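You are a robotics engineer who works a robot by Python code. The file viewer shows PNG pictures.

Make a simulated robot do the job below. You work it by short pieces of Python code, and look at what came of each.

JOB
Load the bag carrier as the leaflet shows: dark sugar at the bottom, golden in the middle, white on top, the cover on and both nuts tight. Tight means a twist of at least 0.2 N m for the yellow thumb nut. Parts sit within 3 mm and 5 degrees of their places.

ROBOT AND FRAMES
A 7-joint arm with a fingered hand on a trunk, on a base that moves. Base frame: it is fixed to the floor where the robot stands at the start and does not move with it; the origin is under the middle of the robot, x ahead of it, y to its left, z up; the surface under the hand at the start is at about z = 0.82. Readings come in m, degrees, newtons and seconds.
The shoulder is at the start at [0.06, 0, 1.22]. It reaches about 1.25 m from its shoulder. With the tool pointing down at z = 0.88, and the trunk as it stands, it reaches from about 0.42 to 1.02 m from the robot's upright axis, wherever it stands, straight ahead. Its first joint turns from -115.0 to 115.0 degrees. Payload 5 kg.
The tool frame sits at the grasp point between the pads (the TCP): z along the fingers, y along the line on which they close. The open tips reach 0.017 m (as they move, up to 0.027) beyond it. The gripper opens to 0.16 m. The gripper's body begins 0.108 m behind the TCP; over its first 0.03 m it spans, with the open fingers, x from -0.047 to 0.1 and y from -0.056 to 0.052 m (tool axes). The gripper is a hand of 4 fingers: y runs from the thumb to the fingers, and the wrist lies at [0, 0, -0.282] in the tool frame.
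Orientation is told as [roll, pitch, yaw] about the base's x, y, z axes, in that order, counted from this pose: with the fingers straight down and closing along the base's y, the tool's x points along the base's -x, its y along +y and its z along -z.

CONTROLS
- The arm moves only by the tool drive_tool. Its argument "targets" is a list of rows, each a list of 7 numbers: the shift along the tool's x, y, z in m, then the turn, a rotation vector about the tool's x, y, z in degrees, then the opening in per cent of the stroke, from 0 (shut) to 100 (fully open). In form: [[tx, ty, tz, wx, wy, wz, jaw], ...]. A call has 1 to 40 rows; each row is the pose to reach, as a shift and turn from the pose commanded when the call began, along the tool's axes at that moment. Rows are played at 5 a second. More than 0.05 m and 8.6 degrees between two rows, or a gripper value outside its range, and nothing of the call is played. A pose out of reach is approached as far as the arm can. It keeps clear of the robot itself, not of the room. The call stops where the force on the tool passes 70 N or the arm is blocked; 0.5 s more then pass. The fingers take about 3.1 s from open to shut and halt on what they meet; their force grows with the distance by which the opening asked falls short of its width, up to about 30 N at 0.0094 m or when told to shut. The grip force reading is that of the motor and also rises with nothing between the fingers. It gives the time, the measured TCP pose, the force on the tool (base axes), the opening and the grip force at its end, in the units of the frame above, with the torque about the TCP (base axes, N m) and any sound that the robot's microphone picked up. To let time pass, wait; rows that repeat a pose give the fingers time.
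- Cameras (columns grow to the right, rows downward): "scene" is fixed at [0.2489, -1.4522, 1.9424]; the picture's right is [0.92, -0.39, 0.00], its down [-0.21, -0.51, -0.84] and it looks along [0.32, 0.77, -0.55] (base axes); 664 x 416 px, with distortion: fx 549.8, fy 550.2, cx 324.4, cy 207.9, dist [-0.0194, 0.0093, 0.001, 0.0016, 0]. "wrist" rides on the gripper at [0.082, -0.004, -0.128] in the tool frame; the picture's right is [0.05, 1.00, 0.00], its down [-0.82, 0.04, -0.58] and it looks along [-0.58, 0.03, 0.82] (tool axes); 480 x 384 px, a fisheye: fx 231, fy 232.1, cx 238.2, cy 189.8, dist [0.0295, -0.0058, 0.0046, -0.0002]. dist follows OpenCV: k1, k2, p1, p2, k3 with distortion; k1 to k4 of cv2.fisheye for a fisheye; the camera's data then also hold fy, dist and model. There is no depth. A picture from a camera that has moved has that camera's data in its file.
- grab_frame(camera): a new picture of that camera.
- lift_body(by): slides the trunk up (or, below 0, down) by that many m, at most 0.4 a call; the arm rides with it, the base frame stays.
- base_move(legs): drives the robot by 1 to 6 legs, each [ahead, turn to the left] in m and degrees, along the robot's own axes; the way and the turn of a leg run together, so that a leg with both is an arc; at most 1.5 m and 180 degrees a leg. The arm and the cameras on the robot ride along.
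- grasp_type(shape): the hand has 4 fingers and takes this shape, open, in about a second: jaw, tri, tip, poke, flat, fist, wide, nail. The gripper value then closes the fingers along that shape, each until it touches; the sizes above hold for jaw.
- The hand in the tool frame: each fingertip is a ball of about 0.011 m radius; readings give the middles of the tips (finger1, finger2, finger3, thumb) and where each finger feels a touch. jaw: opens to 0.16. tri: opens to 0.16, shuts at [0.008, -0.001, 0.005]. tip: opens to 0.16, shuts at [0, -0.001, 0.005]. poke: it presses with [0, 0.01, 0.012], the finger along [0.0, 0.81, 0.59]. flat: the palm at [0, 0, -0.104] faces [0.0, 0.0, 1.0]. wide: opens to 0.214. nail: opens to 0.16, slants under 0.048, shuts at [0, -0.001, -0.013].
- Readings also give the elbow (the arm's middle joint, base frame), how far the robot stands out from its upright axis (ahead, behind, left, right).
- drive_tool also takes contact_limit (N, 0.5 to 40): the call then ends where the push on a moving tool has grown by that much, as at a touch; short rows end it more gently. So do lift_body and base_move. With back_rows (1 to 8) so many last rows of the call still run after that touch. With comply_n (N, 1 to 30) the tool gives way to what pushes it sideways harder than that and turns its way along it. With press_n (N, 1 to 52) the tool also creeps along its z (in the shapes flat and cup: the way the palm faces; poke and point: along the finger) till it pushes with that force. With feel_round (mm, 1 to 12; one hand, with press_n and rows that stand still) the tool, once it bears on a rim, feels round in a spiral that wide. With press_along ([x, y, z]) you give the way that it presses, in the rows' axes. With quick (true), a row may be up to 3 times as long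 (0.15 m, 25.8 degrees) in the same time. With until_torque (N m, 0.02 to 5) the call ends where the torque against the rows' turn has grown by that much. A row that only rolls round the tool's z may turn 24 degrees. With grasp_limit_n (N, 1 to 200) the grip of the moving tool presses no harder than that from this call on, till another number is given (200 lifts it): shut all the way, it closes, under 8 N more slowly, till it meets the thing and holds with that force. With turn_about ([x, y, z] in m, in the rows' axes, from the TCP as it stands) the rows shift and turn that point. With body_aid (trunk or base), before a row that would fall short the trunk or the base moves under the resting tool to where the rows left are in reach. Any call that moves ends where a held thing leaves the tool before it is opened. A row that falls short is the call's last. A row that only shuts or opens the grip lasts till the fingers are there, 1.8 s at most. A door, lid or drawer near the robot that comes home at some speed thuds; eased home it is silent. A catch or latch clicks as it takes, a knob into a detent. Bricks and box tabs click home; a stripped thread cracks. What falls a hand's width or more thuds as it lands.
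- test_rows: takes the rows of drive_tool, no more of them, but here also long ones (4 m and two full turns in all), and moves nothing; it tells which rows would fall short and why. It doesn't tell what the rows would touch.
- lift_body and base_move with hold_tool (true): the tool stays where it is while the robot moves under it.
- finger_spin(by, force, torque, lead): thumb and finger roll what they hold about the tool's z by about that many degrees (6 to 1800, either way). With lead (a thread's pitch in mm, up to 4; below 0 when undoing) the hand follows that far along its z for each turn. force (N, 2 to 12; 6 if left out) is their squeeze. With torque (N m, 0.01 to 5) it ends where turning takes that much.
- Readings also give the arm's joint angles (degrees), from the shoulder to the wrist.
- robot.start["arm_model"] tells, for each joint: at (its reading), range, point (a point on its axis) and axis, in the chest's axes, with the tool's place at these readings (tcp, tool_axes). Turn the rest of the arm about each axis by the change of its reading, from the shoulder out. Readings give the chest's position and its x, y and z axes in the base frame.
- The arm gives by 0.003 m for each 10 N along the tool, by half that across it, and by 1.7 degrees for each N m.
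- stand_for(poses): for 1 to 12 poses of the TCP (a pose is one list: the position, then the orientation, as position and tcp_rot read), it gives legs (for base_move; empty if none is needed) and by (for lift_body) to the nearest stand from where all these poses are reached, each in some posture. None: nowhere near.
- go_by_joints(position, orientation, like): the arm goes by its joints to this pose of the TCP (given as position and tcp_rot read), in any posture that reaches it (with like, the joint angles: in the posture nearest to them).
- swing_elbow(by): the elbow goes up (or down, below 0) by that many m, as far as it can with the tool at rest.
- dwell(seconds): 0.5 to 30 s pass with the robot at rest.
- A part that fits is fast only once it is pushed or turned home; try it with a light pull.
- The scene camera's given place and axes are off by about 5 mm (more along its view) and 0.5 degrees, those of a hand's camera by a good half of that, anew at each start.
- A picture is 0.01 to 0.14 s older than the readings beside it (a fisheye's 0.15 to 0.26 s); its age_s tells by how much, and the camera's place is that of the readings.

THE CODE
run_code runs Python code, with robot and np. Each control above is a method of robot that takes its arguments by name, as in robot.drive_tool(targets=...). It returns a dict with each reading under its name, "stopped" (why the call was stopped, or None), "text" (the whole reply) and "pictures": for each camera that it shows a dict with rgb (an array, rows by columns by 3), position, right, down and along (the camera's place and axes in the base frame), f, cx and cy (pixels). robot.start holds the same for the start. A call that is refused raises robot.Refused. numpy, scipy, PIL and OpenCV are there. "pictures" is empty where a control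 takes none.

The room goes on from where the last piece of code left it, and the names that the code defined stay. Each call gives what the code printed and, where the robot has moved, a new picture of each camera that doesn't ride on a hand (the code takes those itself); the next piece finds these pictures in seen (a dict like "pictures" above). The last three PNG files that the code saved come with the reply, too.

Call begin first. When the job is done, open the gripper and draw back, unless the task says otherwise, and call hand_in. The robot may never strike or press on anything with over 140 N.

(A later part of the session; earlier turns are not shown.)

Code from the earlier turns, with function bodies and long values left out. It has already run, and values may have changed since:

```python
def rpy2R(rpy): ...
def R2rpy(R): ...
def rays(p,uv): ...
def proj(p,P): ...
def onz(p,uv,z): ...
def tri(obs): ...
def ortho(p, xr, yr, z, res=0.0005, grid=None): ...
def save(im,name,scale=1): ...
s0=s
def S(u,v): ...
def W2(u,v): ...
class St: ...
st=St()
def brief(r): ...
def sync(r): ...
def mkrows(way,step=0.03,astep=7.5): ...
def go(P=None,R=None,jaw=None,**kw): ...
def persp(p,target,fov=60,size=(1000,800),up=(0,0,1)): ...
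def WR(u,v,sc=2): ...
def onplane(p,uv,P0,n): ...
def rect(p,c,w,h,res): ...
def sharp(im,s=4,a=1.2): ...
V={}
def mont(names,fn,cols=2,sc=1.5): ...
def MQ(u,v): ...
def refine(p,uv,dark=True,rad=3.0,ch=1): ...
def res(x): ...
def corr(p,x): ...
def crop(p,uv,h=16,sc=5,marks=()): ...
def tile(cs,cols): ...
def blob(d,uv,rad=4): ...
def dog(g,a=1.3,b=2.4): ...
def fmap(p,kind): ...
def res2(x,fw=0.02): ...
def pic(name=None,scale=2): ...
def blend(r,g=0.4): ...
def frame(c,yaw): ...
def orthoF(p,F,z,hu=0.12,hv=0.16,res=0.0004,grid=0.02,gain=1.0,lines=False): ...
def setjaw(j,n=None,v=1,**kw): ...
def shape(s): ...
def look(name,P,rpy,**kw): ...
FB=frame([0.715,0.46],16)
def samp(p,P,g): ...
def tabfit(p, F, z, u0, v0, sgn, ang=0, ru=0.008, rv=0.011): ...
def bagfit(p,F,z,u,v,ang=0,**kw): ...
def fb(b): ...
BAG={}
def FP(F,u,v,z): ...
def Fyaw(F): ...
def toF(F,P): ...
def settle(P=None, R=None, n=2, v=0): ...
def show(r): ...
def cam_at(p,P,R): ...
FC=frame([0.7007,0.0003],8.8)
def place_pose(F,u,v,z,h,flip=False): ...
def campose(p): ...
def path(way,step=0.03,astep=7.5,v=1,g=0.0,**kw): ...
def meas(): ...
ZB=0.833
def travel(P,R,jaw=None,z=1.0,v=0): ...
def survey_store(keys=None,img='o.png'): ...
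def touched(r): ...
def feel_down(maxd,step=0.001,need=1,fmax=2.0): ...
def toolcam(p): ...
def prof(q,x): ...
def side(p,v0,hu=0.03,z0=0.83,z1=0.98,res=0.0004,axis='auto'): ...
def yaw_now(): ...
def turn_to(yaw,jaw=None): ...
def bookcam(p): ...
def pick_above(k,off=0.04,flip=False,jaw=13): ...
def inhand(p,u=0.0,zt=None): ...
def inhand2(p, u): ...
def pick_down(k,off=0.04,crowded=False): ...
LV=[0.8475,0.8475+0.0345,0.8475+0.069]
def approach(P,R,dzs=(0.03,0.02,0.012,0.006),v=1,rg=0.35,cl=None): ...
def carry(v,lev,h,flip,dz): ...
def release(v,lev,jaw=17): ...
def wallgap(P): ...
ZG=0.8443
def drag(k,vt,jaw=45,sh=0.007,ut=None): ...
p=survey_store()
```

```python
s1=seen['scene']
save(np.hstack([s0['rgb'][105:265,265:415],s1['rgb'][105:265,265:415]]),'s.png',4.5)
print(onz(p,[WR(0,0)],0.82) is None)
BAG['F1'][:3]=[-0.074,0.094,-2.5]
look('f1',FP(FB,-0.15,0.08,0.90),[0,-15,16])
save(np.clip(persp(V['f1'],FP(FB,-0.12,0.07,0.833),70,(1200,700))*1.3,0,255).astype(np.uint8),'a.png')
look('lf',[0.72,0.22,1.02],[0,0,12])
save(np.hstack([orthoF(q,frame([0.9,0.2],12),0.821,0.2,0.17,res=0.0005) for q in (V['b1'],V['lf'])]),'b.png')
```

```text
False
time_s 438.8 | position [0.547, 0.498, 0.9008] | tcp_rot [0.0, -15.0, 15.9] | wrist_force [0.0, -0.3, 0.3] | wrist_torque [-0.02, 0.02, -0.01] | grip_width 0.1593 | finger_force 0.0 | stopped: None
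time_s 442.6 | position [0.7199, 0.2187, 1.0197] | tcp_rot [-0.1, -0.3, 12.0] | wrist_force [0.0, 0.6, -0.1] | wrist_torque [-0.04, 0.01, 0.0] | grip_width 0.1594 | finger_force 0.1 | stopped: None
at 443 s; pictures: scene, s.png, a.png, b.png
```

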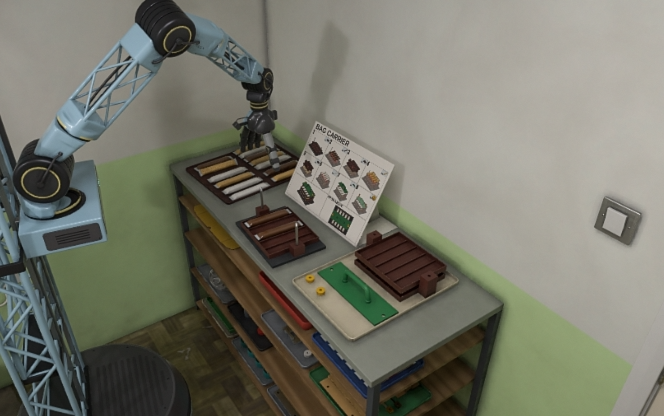

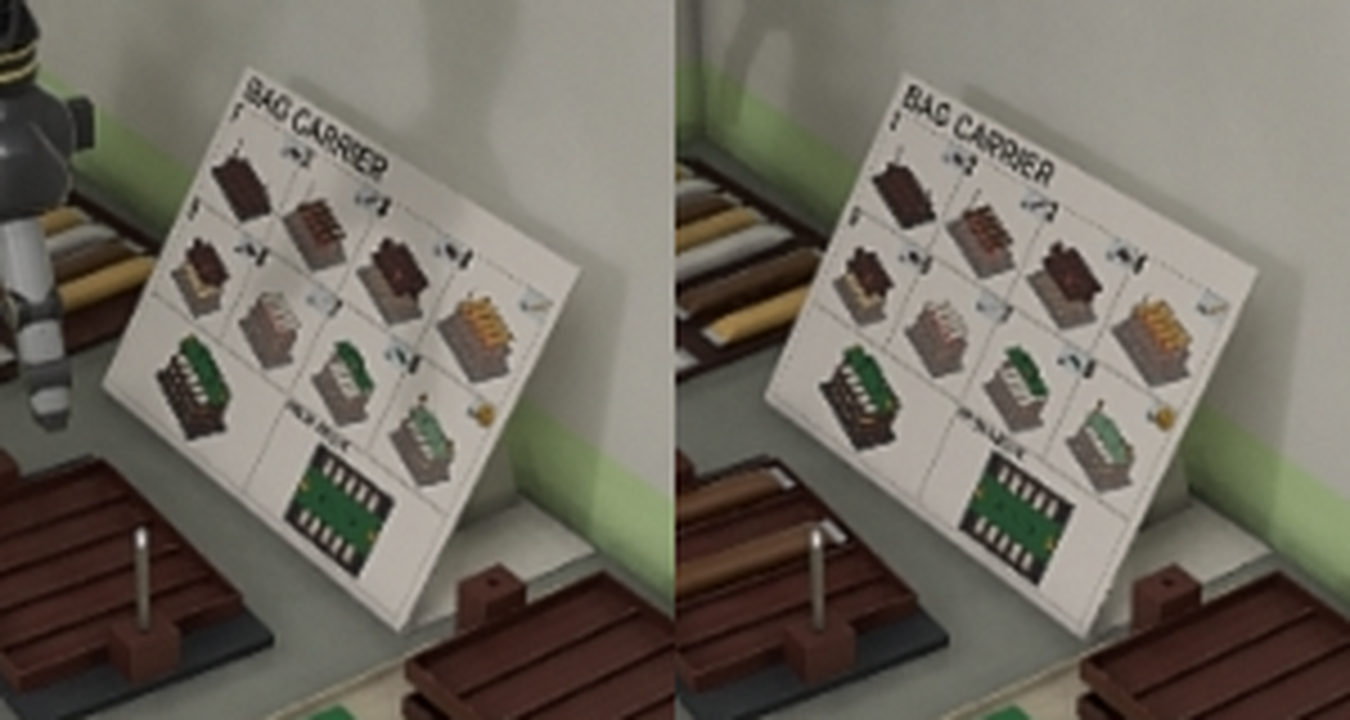

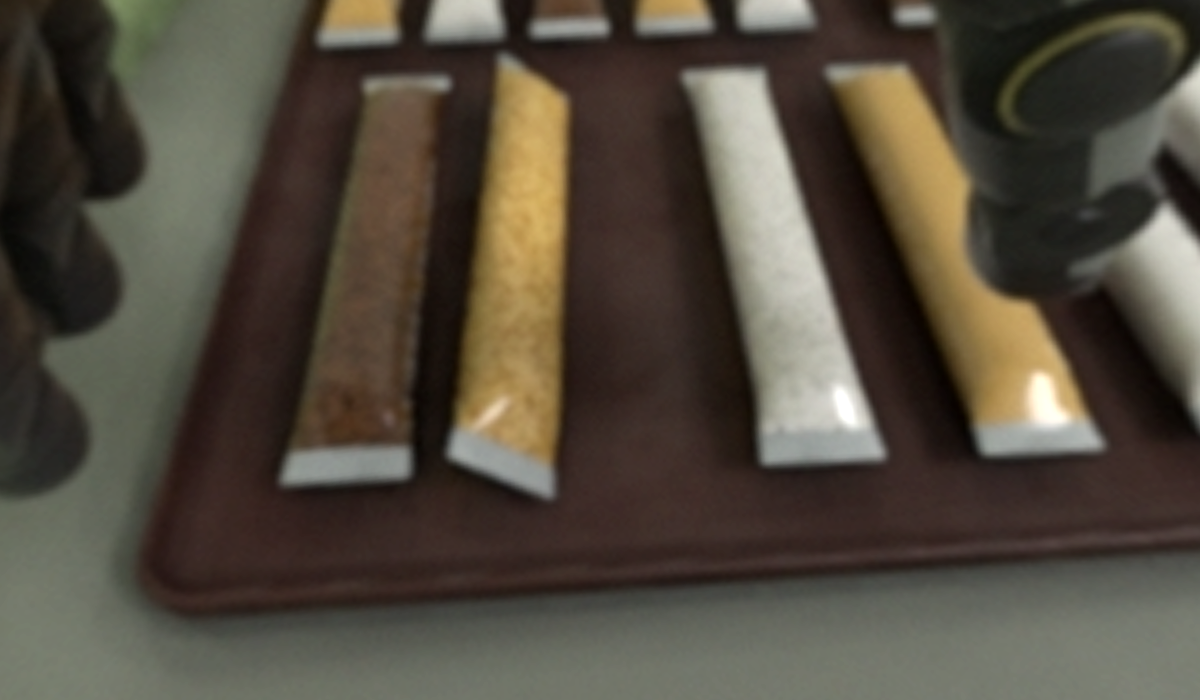

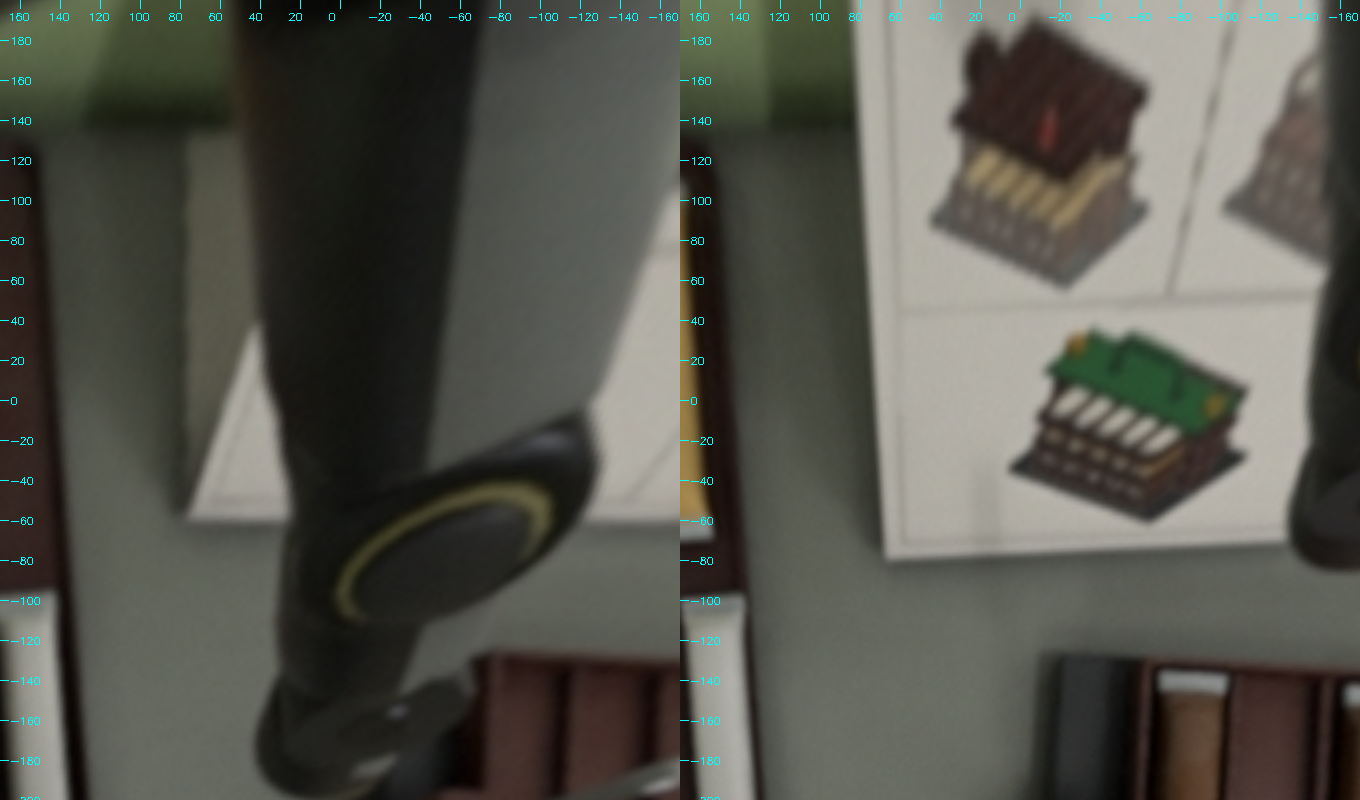

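```python
def tabtilt(p,F,z,u,v,h=0.03):
    return np.clip(persp(p,FP(F,u,v,z),35,(400,300),up=(0,0,1))*1.3,0,255).astype(np.uint8)
b=BAG['F1'];print(fb(bagfit(V['f1'],FB,ZB,b[0],b[1],b[2])))
b[:3]=[-0.074,0.0945,-2.7]
R=rpy2R([-2.5,0,16+b[2]]);a=np.radians(b[2]);o=-0.001-0.046
P=FP(FB,b[0]-o*np.sin(a),b[1]+o*np.cos(a),0.869)
travel(P+[0,0,0.03],R,45,z=1.0);setjaw(45,6,v=0);approach(P,R,(0.015,0.006,0),v=0)
r=feel_down(0.009,need=1,fmax=1.2);show(r)
go(st.P-[0,0,0.0005],v=0);r=robot.dwell(seconds=0.5);show(r)
cs=[]
for i in range(4):
    Pm,Rm,p,r=meas();show(r);cs.append(np.clip(p['rgb'][::-1,::-1][120:380,120:340]*1.3,0,255).astype(np.uint8))
    go(st.P+FB[2]*0.0035,step=0.002,v=0)
Pm,Rm,p,r=meas();show(r);cs.append(np.clip(p['rgb'][::-1,::-1][120:380,120:340]*1.3,0,255).astype(np.uint8))
save(np.hstack(cs),'a.png',1.4)
```

```text
u -70.3 v 91.0 ang -4.8 len 174.3 q 6
   [0.6304, 0.4836, 0.8676] w 0.0722 f 0.1 F [0.19, 0.22, 1.55] touch [[0.0286, 0.0468, 0.0192], None, [-0.0309, 0.0466, 0.0189], None] 
   [0.6304, 0.4835, 0.8676] w 0.0722 f 0.0 F [-0.29, 0.2, 1.0] touch [[0.0294, 0.0471, 0.0189], None, [-0.0328, 0.0472, 0.0186], None] 
   [0.6304, 0.4835, 0.8676] w 0.0722 f 0.1 F [0.35, 0.04, 0.99] touch [[0.0292, 0.0466, 0.0189], None, [-0.0321, 0.0482, 0.0198], None] 
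   [0.6276, 0.4876, 0.8678] w 0.0728 f 0.0 F [0.26, -0.02, 0.36] touch [[0.0294, 0.0467, 0.0188], None, None, None] 
   [0.6277, 0.4905, 0.8684] w 0.0726 f 0.1 F [-0.37, -0.01, -0.14] touch None 
   [0.626, 0.4949, 0.8688] w 0.0726 f 0.1 F [-0.21, -0.34, 0.01] touch None 
   [0.6267, 0.4992, 0.8683] w 0.0726 f 0.2 F [0.09, 0.24, 0.19] touch None
at 458 s; pictures: scene, a.png
```

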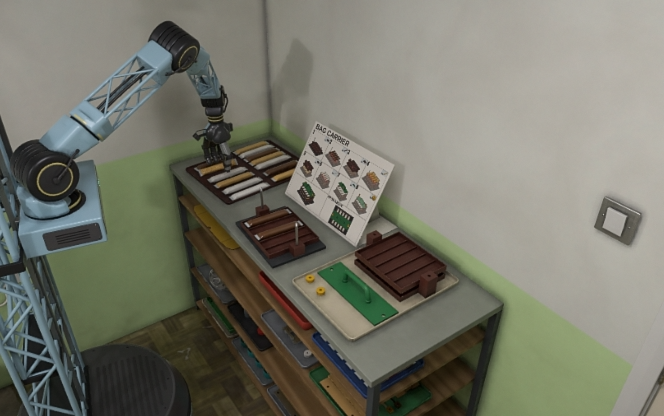

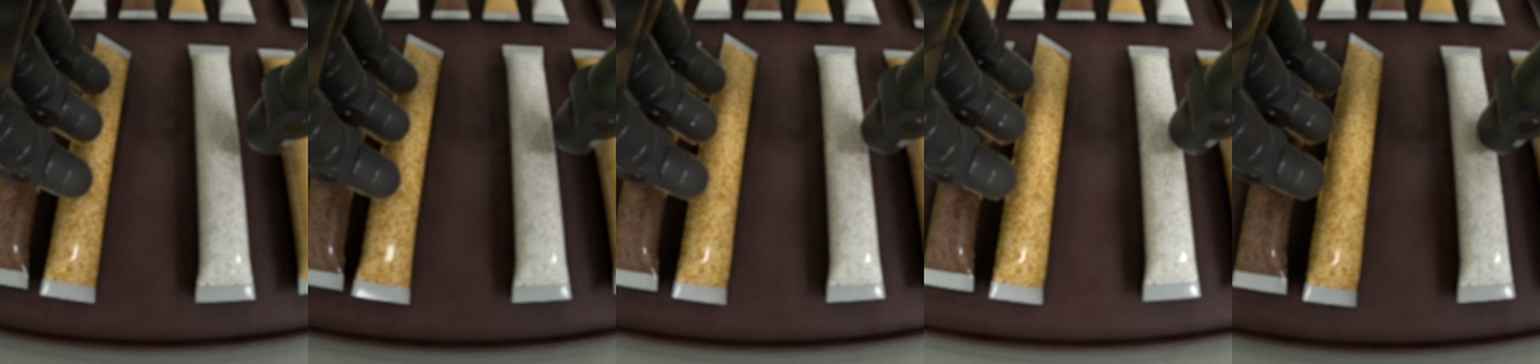

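```python
go(st.P+[0,0,0.03],step=0.01,v=0)
R=rpy2R([13,0,16-3]);th=np.array(st.last['fingertips'][3]);th[0]=0;print(th)
T0=FP(FB,-0.074,0.0945-0.030,0.839)
P=T0-R@th
go(P+[0,0,0.04],R,v=0);approach(P,R,(0.03,0.015,0.005),v=0,cl=4)
r=go(P,R,step=0.002,contact_limit=4,v=0);show(r)
cs=[];d=np.array([-np.sin(np.radians(13)),np.cos(np.radians(13)),0])
for i in range(5):
    Pm,Rm,p,r=meas();show(r);cs.append(np.clip(p['rgb'][::-1,::-1][120:380,180:400]*1.3,0,255).astype(np.uint8))
    if i<4: go(st.P+d*0.0035+[0,0,0.0024 if i else 0.0005],step=0.002,v=0)
save(np.hstack(cs),'a.png',1.4)
```

```text
[ 0.     -0.0488  0.0051]
   [0.6144, 0.5481, 0.8559] w 0.0726 f 0.0 F [1.0, -0.2, 0.1] touch None 
   [0.6144, 0.5481, 0.8559] w 0.0726 f 0.1 F [-0.13, -0.4, 0.31] touch None 
   [0.6147, 0.5502, 0.8553] w 0.0726 f 0.1 F [0.38, -0.47, 0.1] touch None 
   [0.6126, 0.5552, 0.8586] w 0.0726 f 0.0 F [0.27, -0.15, -0.32] touch None 
   [0.6122, 0.5572, 0.8596] w 0.0726 f 0.0 F [0.34, 0.08, 0.15] touch None 
   [0.6098, 0.5608, 0.8644] w 0.0726 f 0.1 F [0.06, -0.03, 0.0] touch None
at 471 s; pictures: scene, a.png
```

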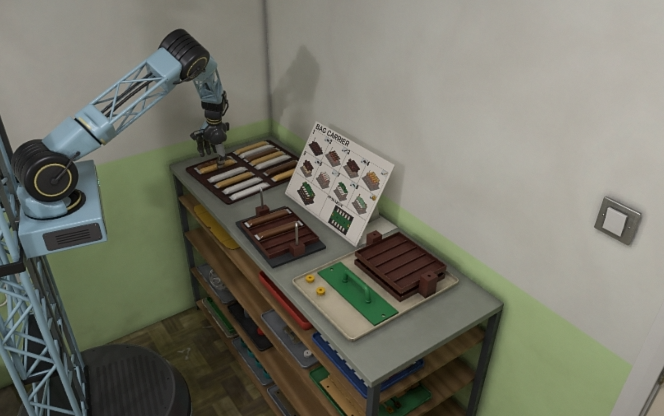

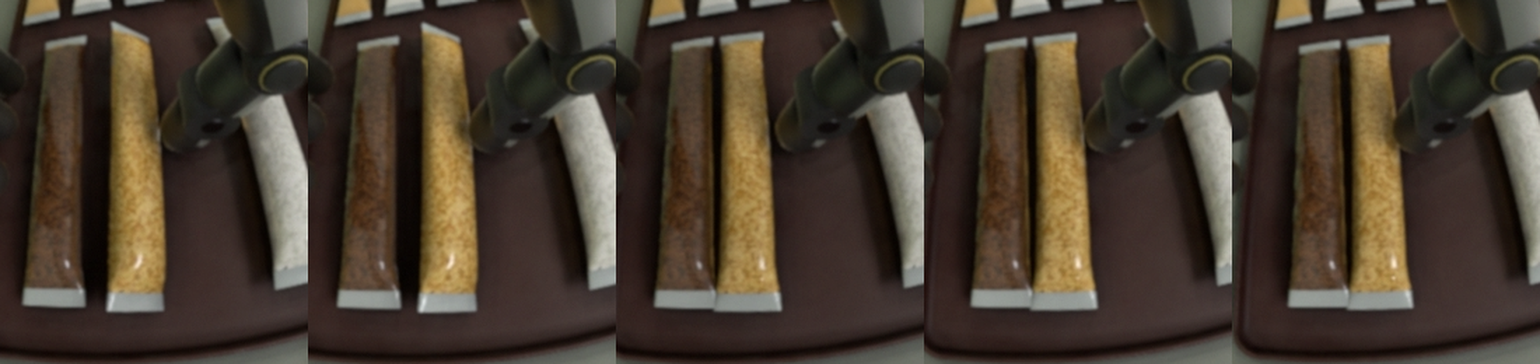

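```python
go(st.P+[0,0,0.04],step=0.01,v=0)
BAG['F1'][:3]=[-0.074,0.103,-2]
p=survey_store(['F0','F1','F2'],img=None)
drag('F1',0.076,sh=0.009)
p=survey_store(['F0','F1','F2','B5','B4','B6'])
```

```text
F0 u -71.1 v 134.5 ang -0.5 len 172.3 q 28 
F1 u -73.3 v 101.3 ang -2.6 len 172.2 q 33 
F2 u -73.1 v 18.3 ang -0.7 len 171.8 q 64 
   [0.6245, 0.5011, 0.8607] w 0.0723 f 0.0 F [0.39, -0.08, 1.44] touch [None, [-0.0007, 0.0421, 0.0144], [-0.0297, 0.0418, 0.0151], None] 
   [0.635, 0.4769, 0.8613] w 0.0724 f 0.1 F [0.2, 0.3, 2.0] touch [[0.0298, 0.0421, 0.0147], [-0.0005, 0.0416, 0.0153], [-0.0297, 0.0418, 0.0149], None] 
F0 u -71.1 v 133.6 ang -0.4 len 172.0 q 52 
F1 u -72.4 v 74.0 ang -0.2 len 172.0 q 57 
F2 u -73.1 v 18.3 ang -0.7 len 171.8 q 61 
B5 u 128.9 v -72.8 ang 0.3 len 172.5 q 43 
B4 u 128.1 v -9.2 ang 0.3 len 172.2 q 45 
B6 u 128.5 v -130.1 ang 0.4 len 172.5 q 35
at 494 s; pictures: scene, o.png
```

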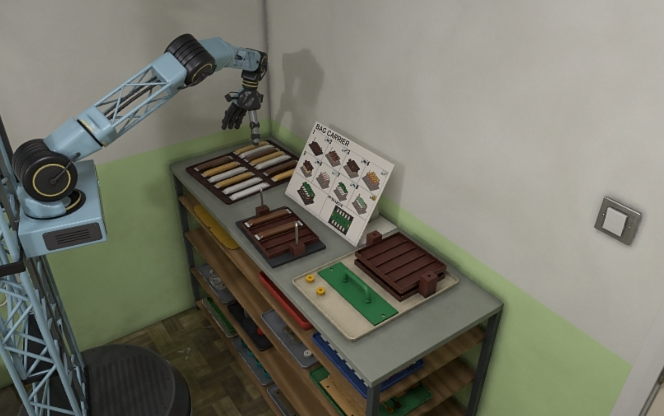

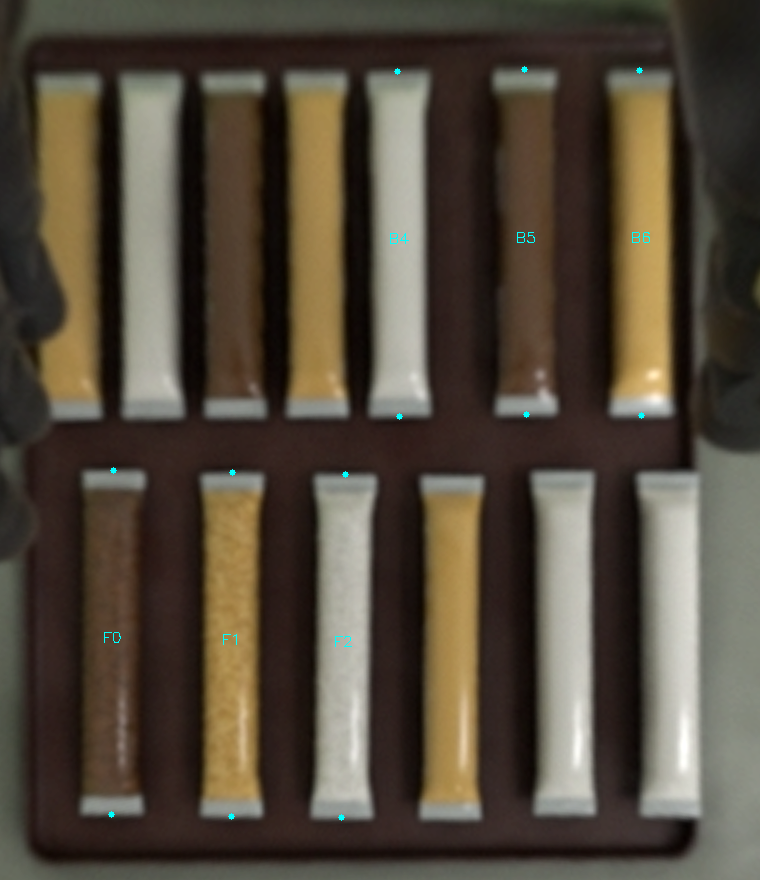

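```python
def pick_above(k,off=0.04,flip=False,jaw=18):
    b=BAG[k].copy();s=1 if flip else -1
    def pose(b,z):
        a=np.radians(b[2]);R=rpy2R([0,0,16+b[2]-(180 if flip else 0)])
        return FP(FB,b[0]+s*off*np.cos(a),b[1]+s*off*np.sin(a),z)+R[:,1]*0.0005,R
    P,R=pose(b,0.875)
    yaw=16+b[2]-(180 if flip else 0)
    if abs(yaw-yaw_now())>60 or toF(FB,st.P)[1]<-0.2:
        travel(FP(FB,-0.1,-0.08,1.0),rpy2R([0,0,yaw_now()]),jaw)
        if abs(yaw-yaw_now())>60: turn_to(yaw,jaw)
    travel(P+[0,0,0.07],R,jaw,z=1.0);setjaw(jaw,3,v=0)
    p=approach(P,R,(0.05,0.025,0.01),v=0)
    for i in range(2):
        n=bagfit(bookcam(p),FB,ZB,b[0],b[1],b[2],ru=0.006,rv=0.007);print('  sees',k,fb(n))
        if n[4]>12 and abs(n[3]-0.1715)<0.006:
            n[0]+=s*(n[3]-0.1715)/2;b=n
        else: print('  (not used)')
        P,R=pose(b,0.868);go(P,R,v=0);Pm,Rm,p,r=meas()
    BAG[k]=b
    return p
def pick_down(k,off=0.04):
    r=go([st.P[0],st.P[1],ZG],step=0.003,contact_limit=4,v=0);show(r)
    if r['stopped']: raise RuntimeError('touch on the way down')
    r=setjaw(0,7,v=0,grasp_limit_n=5);show(r)
    r=go(st.P+[0,0,0.048],step=0.008,v=0);r=robot.dwell(seconds=0.5);show(r)
    if r['grip_width']<0.018: raise RuntimeError('no grip')
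    p=pic();h,z=inhand2(p,off);print('  in hand',fb(h),'zt %.1f'%(z*1000));del BAG[k]
    return p,h
def carry(v,lev,h,flip,dz):
    P,R=place_pose(FC,0,v,LV[lev]+dz,h,flip);zt=1.005
    if toF(FB,st.P)[1]>-0.2: travel(FP(FB,-0.11,min(toF(FB,st.P)[1],0.0),zt),st.R,0,z=zt)
    travel([P[0],P[1],zt],R,0,z=zt)
    top=zt-0.005-P[2]
    p=approach(P,R,(top,min(0.045,top*0.7),0.025,0.012,0.005),cl=5,v=0)
    r=go(P,R,step=0.002,contact_limit=4,v=0);Pm,Rm,p,r=meas();show(r);print('  off',((toF(FC,Pm)-toF(FC,P))*1000).round(1),R2rpy(Rm).round(1))
    return p
def snap(p,name='a.png',g=1.4,sc=1.6): save(np.clip(p['rgb'][::-1,::-1]*g,0,255).astype(np.uint8),name,sc)
p=pick_above('B5',0.04,False)
p,h=pick_down('B5')
p=carry(-0.084,0,h,False,0.0195)
print(fb(inhand2(p,0.04)[0]));snap(p)
```

```text
sees B5 u 127.9 v -72.4 ang 0.2 len 171.8 q 52
  sees B5 u 126.6 v -72.5 ang 0.2 len 171.0 q 47
   [0.8196, 0.416, 0.8446] w 0.0296 f 0.0 F [0.5, -0.3, -0.5] touch None 
   [0.8199, 0.416, 0.845] w 0.0213 f 5.3 F [0.09, -0.01, 0.34] touch [[0.0301, 0.0118, 0.008], [0.0002, 0.0126, 0.0078], [-0.0297, 0.0114, 0.0085], [0.0001, -0.0136, 0.0063]] 
   [0.8183, 0.4148, 0.8945] w 0.0213 f 5.2 F [0.3, 0.15, -1.04] touch [[0.0301, 0.0127, 0.0081], [-0.0001, 0.0122, 0.0081], [-0.0297, 0.0111, 0.008], [0.0002, -0.013, 0.0067]] 
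  in hand u 39.7 v -0.8 ang 0.0 len 171.2 q 22 zt 10.5
   [0.6742, -0.0884, 0.8678] w 0.0205 f 4.9 F [0.07, -0.02, 0.65] touch [[0.0303, 0.0122, 0.0087], [0.0002, 0.0122, 0.0083], [-0.0296, 0.0114, 0.008], [0.0001, -0.016, 0.0083]] 
  off [ 0.  -0.5  0.9] [-0.1 -0.1  8.6]
u 40.0 v -0.9 ang 0.1 len 171.5 q 21
at 526 s; pictures: scene, a.png
```

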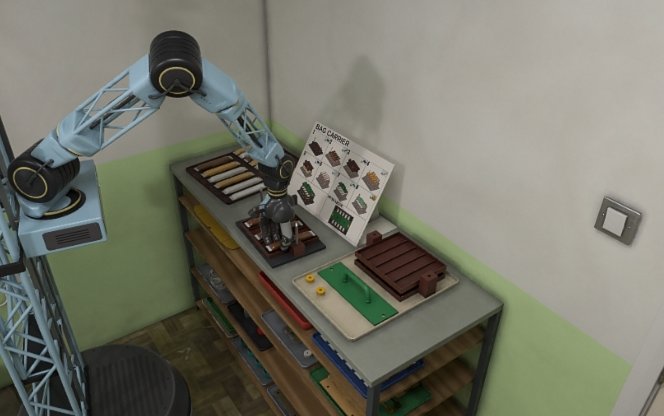

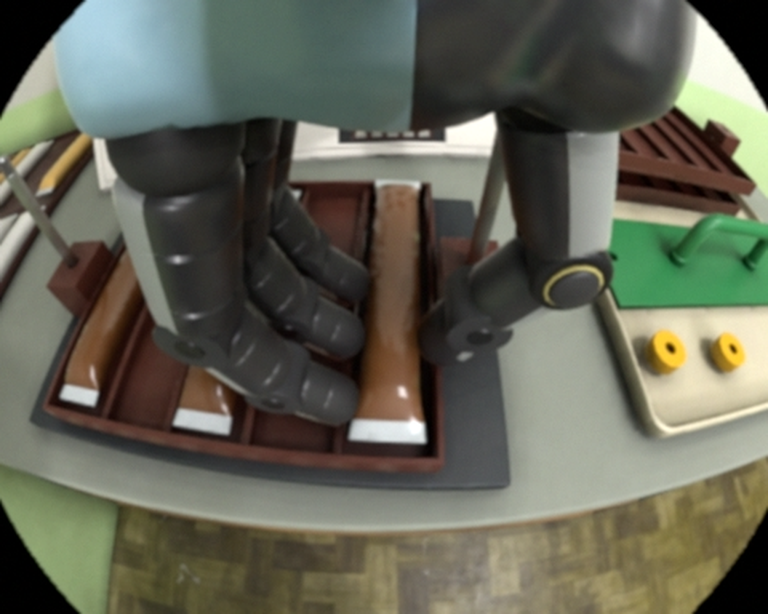

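```python
go(st.P+[0,0,0.001],v=0)
p=release(-0.084,0);snap(p)
travel(FP(FB,-0.1,-0.08,1.0),rpy2R([0,0,16]),45)
def drag2(k,vt,**kw):
    b=BAG[k];travel(FP(FB,b[0],b[1]-0.037,0.93),rpy2R([0,0,16]),45,z=0.93);drag(k,vt,sh=0.009,**kw)
drag2('B4',-0.068);drag2('B3',-0.010);drag2('B2',0.052)
p=survey_store(['B1','B2','B3','B4','B6'])
```

```text
[0.6748, -0.0884, 0.8694] w 0.0249 f 0.0 F [-0.2, -0.03, 0.0] touch None 
  lies u 0.4 v -83.9 ang 0.2 len 172.8 q 69 | dv 0.1
   [0.8504, 0.4503, 0.8617] w 0.0712 f 0.0 F [-0.59, -0.24, 2.53] touch [[0.0298, 0.0429, 0.0156], None, [-0.032, 0.0443, 0.0165], None] 
   [0.8674, 0.395, 0.862] w 0.0714 f 0.0 F [-1.0, -0.1, 2.7] touch [[0.0328, 0.0451, 0.0175], [0.0023, 0.0439, 0.0165], [-0.0298, 0.0423, 0.015], None] 
   [0.8394, 0.491, 0.8624] w 0.0712 f 0.0 F [0.05, 0.79, 2.35] touch [[0.0292, 0.0439, 0.0157], [0.0002, 0.0434, 0.016], [-0.0304, 0.043, 0.0163], None] 
   [0.8493, 0.4508, 0.8635] w 0.0711 f 0.0 F [0.0, 0.1, 0.6] touch [None, None, [-0.0301, 0.0426, 0.016], None] 
   [0.8284, 0.5291, 0.8631] w 0.071 f 0.0 F [0.02, 0.26, 1.86] touch [[0.0302, 0.0431, 0.0162], [0.0008, 0.0431, 0.0163], [-0.0297, 0.0444, 0.017], None] 
   [0.8344, 0.5087, 0.8627] w 0.0719 f 0.1 F [-0.4, 0.5, 1.3] touch [None, None, [-0.0324, 0.0448, 0.0175], None] 
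B1 u 126.0 v 112.5 ang 0.5 len 172.3 q 41 
B2 u 127.0 v 48.6 ang 0.4 len 172.5 q 44 
B3 u 126.2 v -11.7 ang -0.5 len 173.0 q 44 
B4 u 128.4 v -71.5 ang -2.0 len 172.5 q 45 
B6 u 127.9 v -131.4 ang 0.4 len 172.5 q 39
at 583 s; pictures: scene, a.png, o.png
```

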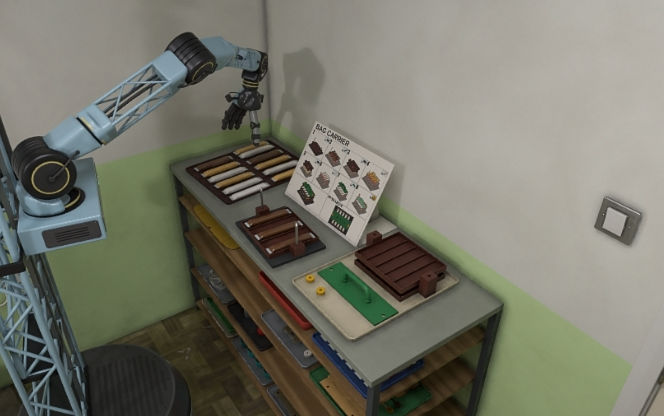

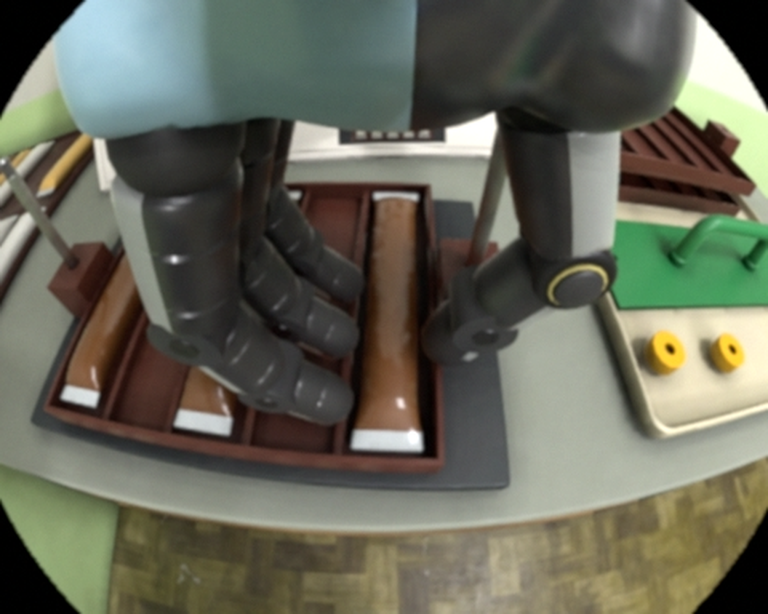

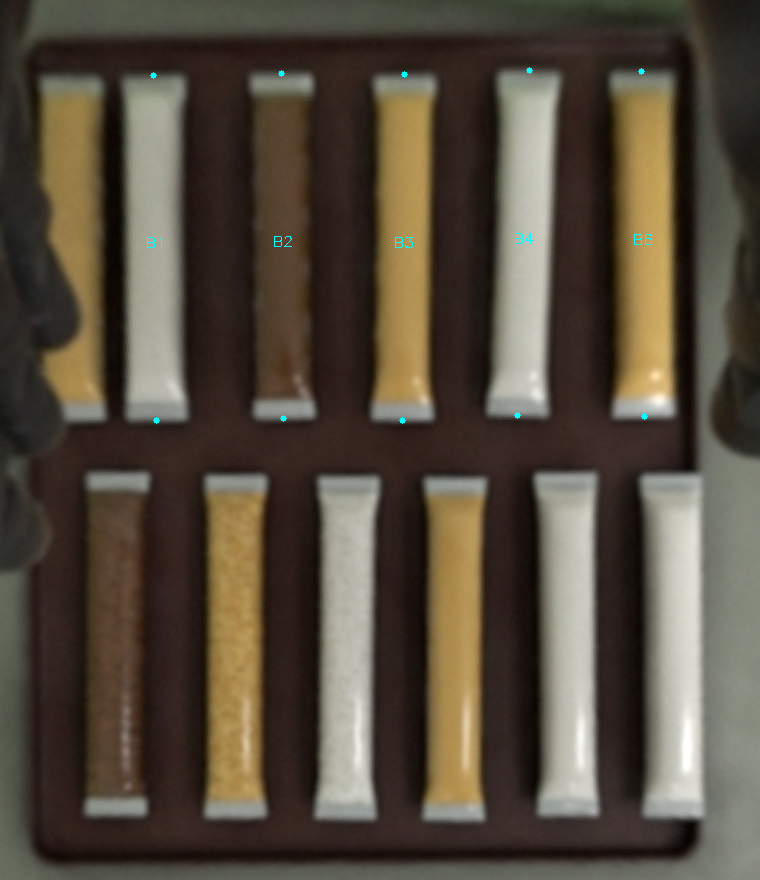

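```python
p=pick_above('B2',0.025,False)
p,h=pick_down('B2',0.025)
p=carry(-0.042,0,h,False,0.024)
print(fb(inhand2(p,0.025)[0]));snap(p)
p=release(-0.042,0,16);snap(p,'b.png')
```

```text
sees B2 u 127.4 v 50.1 ang 0.2 len 173.0 q 51
  sees B2 u 127.5 v 50.3 ang 0.5 len 174.2 q 60
   [0.7976, 0.5363, 0.8426] w 0.0301 f 0.1 F [-0.3, -0.2, -0.4] touch [None, None, None, [-0.0036, -0.0302, 0.0189]] 
   [0.7977, 0.5364, 0.843] w 0.0236 f 4.9 F [-0.18, 0.16, 0.29] touch [[0.03, 0.0126, 0.0077], [0.0005, 0.013, 0.0078], [-0.0294, 0.0137, 0.008], [0.0, -0.0135, 0.0055]] 
   [0.7975, 0.5371, 0.8902] w 0.0235 f 4.7 F [0.11, 0.21, -0.28] touch [[0.0291, 0.0126, 0.0072], [-0.0001, 0.0128, 0.008], [-0.0305, 0.0135, 0.0084], [-0.0002, -0.0132, 0.0072]] 
  in hand u 26.8 v 0.5 ang 1.0 len 171.3 q 25 zt 10.5
   [0.6801, -0.0452, 0.8721] w 0.0231 f 5.5 F [-0.25, 0.12, -0.14] touch [[0.0305, 0.0131, 0.0081], [0.0002, 0.0126, 0.0084], [-0.0299, 0.0129, 0.0083], [0.0001, -0.0139, 0.0083]] 
  off [-0.8 -0.1  0.7] [ 0.  -0.1  8.1]
u 22.2 v 0.5 ang 0.9 len 163.8 q -3
   [0.6801, -0.0451, 0.8722] w 0.025 f 0.1 F [-0.16, -0.16, -0.43] touch None 
  lies u -2.0 v -42.2 ang -1.8 len 172.5 q 68 | dv -0.2
at 618 s; pictures: scene, a.png, b.png
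```

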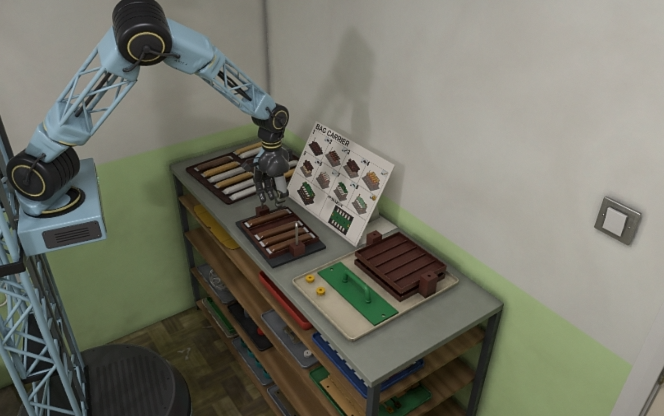

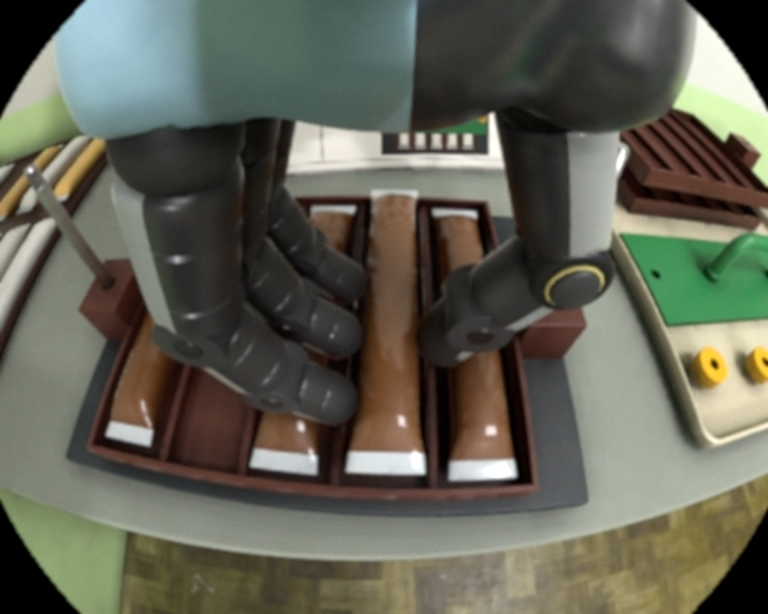

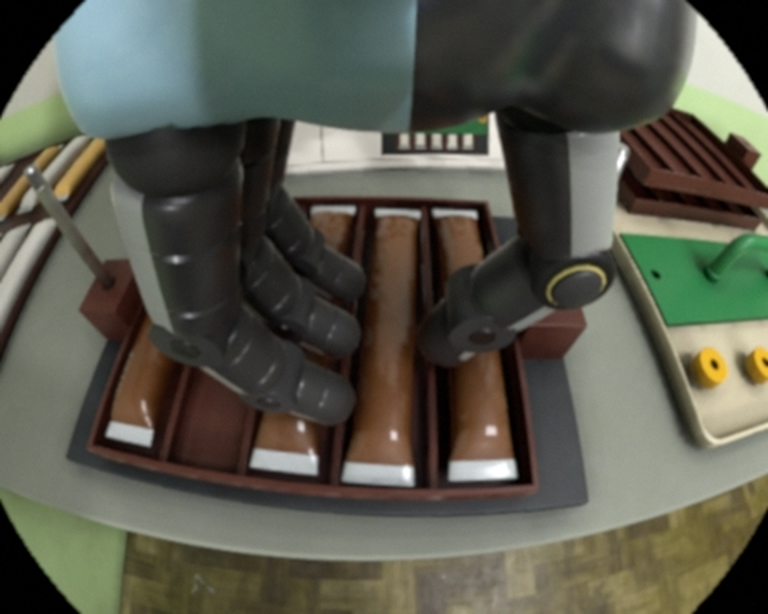

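```python
p=pick_above('F0',0.025,True)
p,h=pick_down('F0',0.025)
p=carry(0.042,0,h,True,0.0235)
print(fb(inhand2(p,0.025)[0]));snap(p)
p=release(0.042,0,17);snap(p,'b.png')
```

```text
sees F0 u -73.8 v 131.3 ang -0.2 len 173.5 q 53
  sees F0 u -73.6 v 132.6 ang -0.3 len 173.8 q 50
   [0.632, 0.5732, 0.8438] w 0.0282 f 0.0 F [-0.1, 0.8, 0.7] touch [[0.0285, 0.023, 0.0188], None, None, None] 
   [0.632, 0.5733, 0.8439] w 0.0223 f 4.7 F [-0.23, 0.12, 0.5] touch [[0.0299, 0.0124, 0.0093], [-0.0004, 0.0125, 0.0082], [-0.03, 0.013, 0.0081], [0.0008, -0.0147, 0.0068]] 
   [0.6324, 0.5718, 0.8923] w 0.0223 f 5.6 F [0.32, -0.07, -0.24] touch [[0.0302, 0.0116, 0.008], [0.0001, 0.0136, 0.008], [-0.0302, 0.0132, 0.008], [0.0, -0.0136, 0.0067]] 
  in hand u 24.0 v 0.2 ang 0.7 len 171.3 q 38 zt 8.8
   [0.717, 0.0443, 0.8704] w 0.0222 f 5.2 F [0.07, 0.01, -0.14] touch [[0.0299, 0.0127, 0.0078], [0.0, 0.013, 0.008], [-0.0307, 0.0129, 0.009], [-0.0013, -0.0146, 0.0069]] 
  off [-0.7 -0.8 -0.5] [   0.1    0.  -171.9]
u 23.6 v 0.5 ang 0.8 len 171.5 q 49
   [0.717, 0.0443, 0.8705] w 0.0251 f 0.0 F [-0.03, 0.06, 0.06] touch None 
  lies u 0.3 v 40.4 ang -0.3 len 171.8 q 50 | dv -1.6
at 662 s; pictures: scene, a.png, b.png
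```

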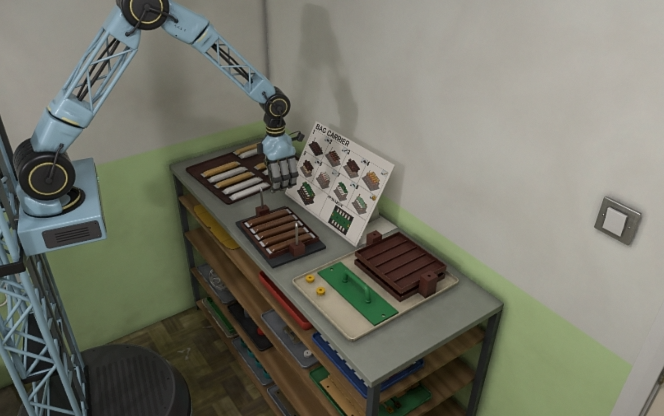

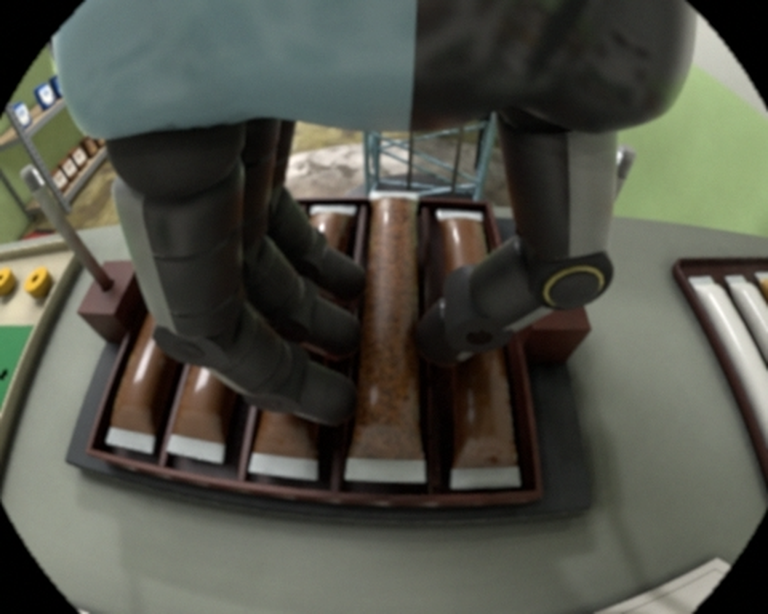

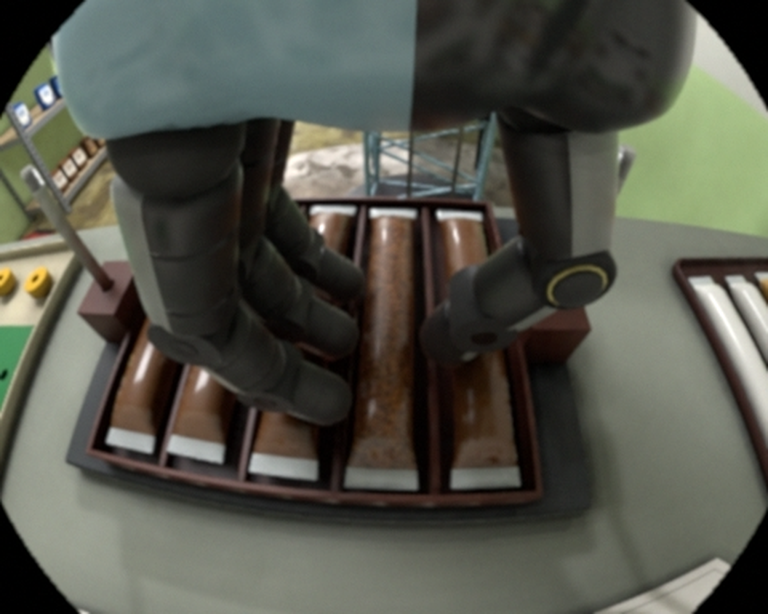

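```python
def profile(p,F,z,axis,pos,spans,half=0.008,ch=0):
    g=p['rgb'][:,:,ch].astype(float);t=np.arange(-half,half,0.0001)+pos;s=np.concatenate([np.arange(a,b,0.001) for a,b in spans])
    T,S_=np.meshgrid(t,s,indexing='ij');U,W=(T,S_) if axis=='u' else (S_,T)
    P=F[0]+U.ravel()[:,None]*F[1]+W.ravel()[:,None]*F[2];P[:,2]=z
    return t,np.median(samp(p,P,g).reshape(T.shape),1)
def ridge(t,y,pos,w=0.003):
    from scipy.ndimage import gaussian_filter1d as gf
    d=-gf(y,9,order=2);m=abs(t-pos)<w;return t[m][d[m].argmax()]
def layer(p,lev,name='a.png',F=None):
    F=F or FC;z=LV[lev];zd=z+0.0005
    dv=[ridge(*profile(p,F,zd,'v',v,[(-0.07,0.07)]),v)-v for v in (0.063,0.021,-0.021,-0.063)]
    du=[ridge(*profile(p,F,z+0.003,'u',u,[(v-0.006,v+0.006) for v in (0.063,0.021,-0.021,-0.063)]),u)-u for u in (0.092,-0.092)]
    print(' dividers dv',np.round(np.array(dv)*1000,1),'rims du',np.round(np.array(du)*1000,1))
    out=[]
    for v in (0.084,0.042,0,-0.042,-0.084):
        b=bagfit(p,F,z,0,v,ru=0.005,rv=0.007);out.append([(b[0]-np.mean(du))*1e3,(b[1]-v-np.mean(dv))*1e3,b[2]])
        print('  slot %4d: du %.1f dv %.1f ang %.1f len %.1f q %.0f'%(v*1e3,out[-1][0],out[-1][1],b[2],b[3]*1e3,b[4]))
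    if name: save(orthoF(p,F,z+0.001,0.11,0.15,gain=1.6,res=0.00025,grid=0.021),name)
    return np.array(out)
def topview(lev,flip=False):
    s=-1 if flip else 1
    P=FP(FC,s*0.035,0,1.0+lev*0.0345);go(P,rpy2R([0,18,8.8-(180 if flip else 0)]),100,v=0);setjaw(100,12,v=0);Pm,Rm,p,r=meas();return p
pa=topview(0,True);o1=layer(pa,0,'a.png')
go(FP(FC,-0.04,0,1.03),rpy2R([0,0,-171.2]),30,v=0);setjaw(30,8,v=0);turn_to(8.8)
pb=topview(0);o2=layer(pb,0,'b.png');print((o1+o2)/2)
```

```text
dividers dv [-2.9 -2.2 -1.5 -0.9] rims du [-0.4 -1.3]
  slot   84: du 2.9 dv 1.4 ang -0.3 len 172.3 q 60
  slot   42: du 3.2 dv -0.6 ang -0.3 len 172.0 q 63
  slot    0: du 1.1 dv 0.1 ang -0.8 len 172.3 q 65
  slot  -42: du -1.1 dv -0.4 ang -1.8 len 171.5 q 70
  slot  -84: du 0.7 dv 0.2 ang 0.2 len 171.8 q 76
 dividers dv [-1.2 -0.6  0.1  0.6] rims du [-0.8  0.7]
  slot   84: du 1.6 dv 1.0 ang -0.3 len 171.8 q 67
  slot   42: du 1.8 dv -0.8 ang -0.3 len 171.5 q 67
  slot    0: du -0.1 dv 0.0 ang -0.8 len 171.5 q 64
  slot  -42: du -2.4 dv -0.3 ang -1.9 len 171.3 q 67
  slot  -84: du -0.7 dv 0.2 ang 0.1 len 171.8 q 75
[[ 2.2     1.2    -0.3331]
 [ 2.5128 -0.7375 -0.2917]
 [ 0.5134  0.0741 -0.8327]
 [-1.8    -0.3606 -1.88  ]
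 [ 0.0122  0.2     0.1666]]
at 679 s; pictures: scene, a.png, b.png
```

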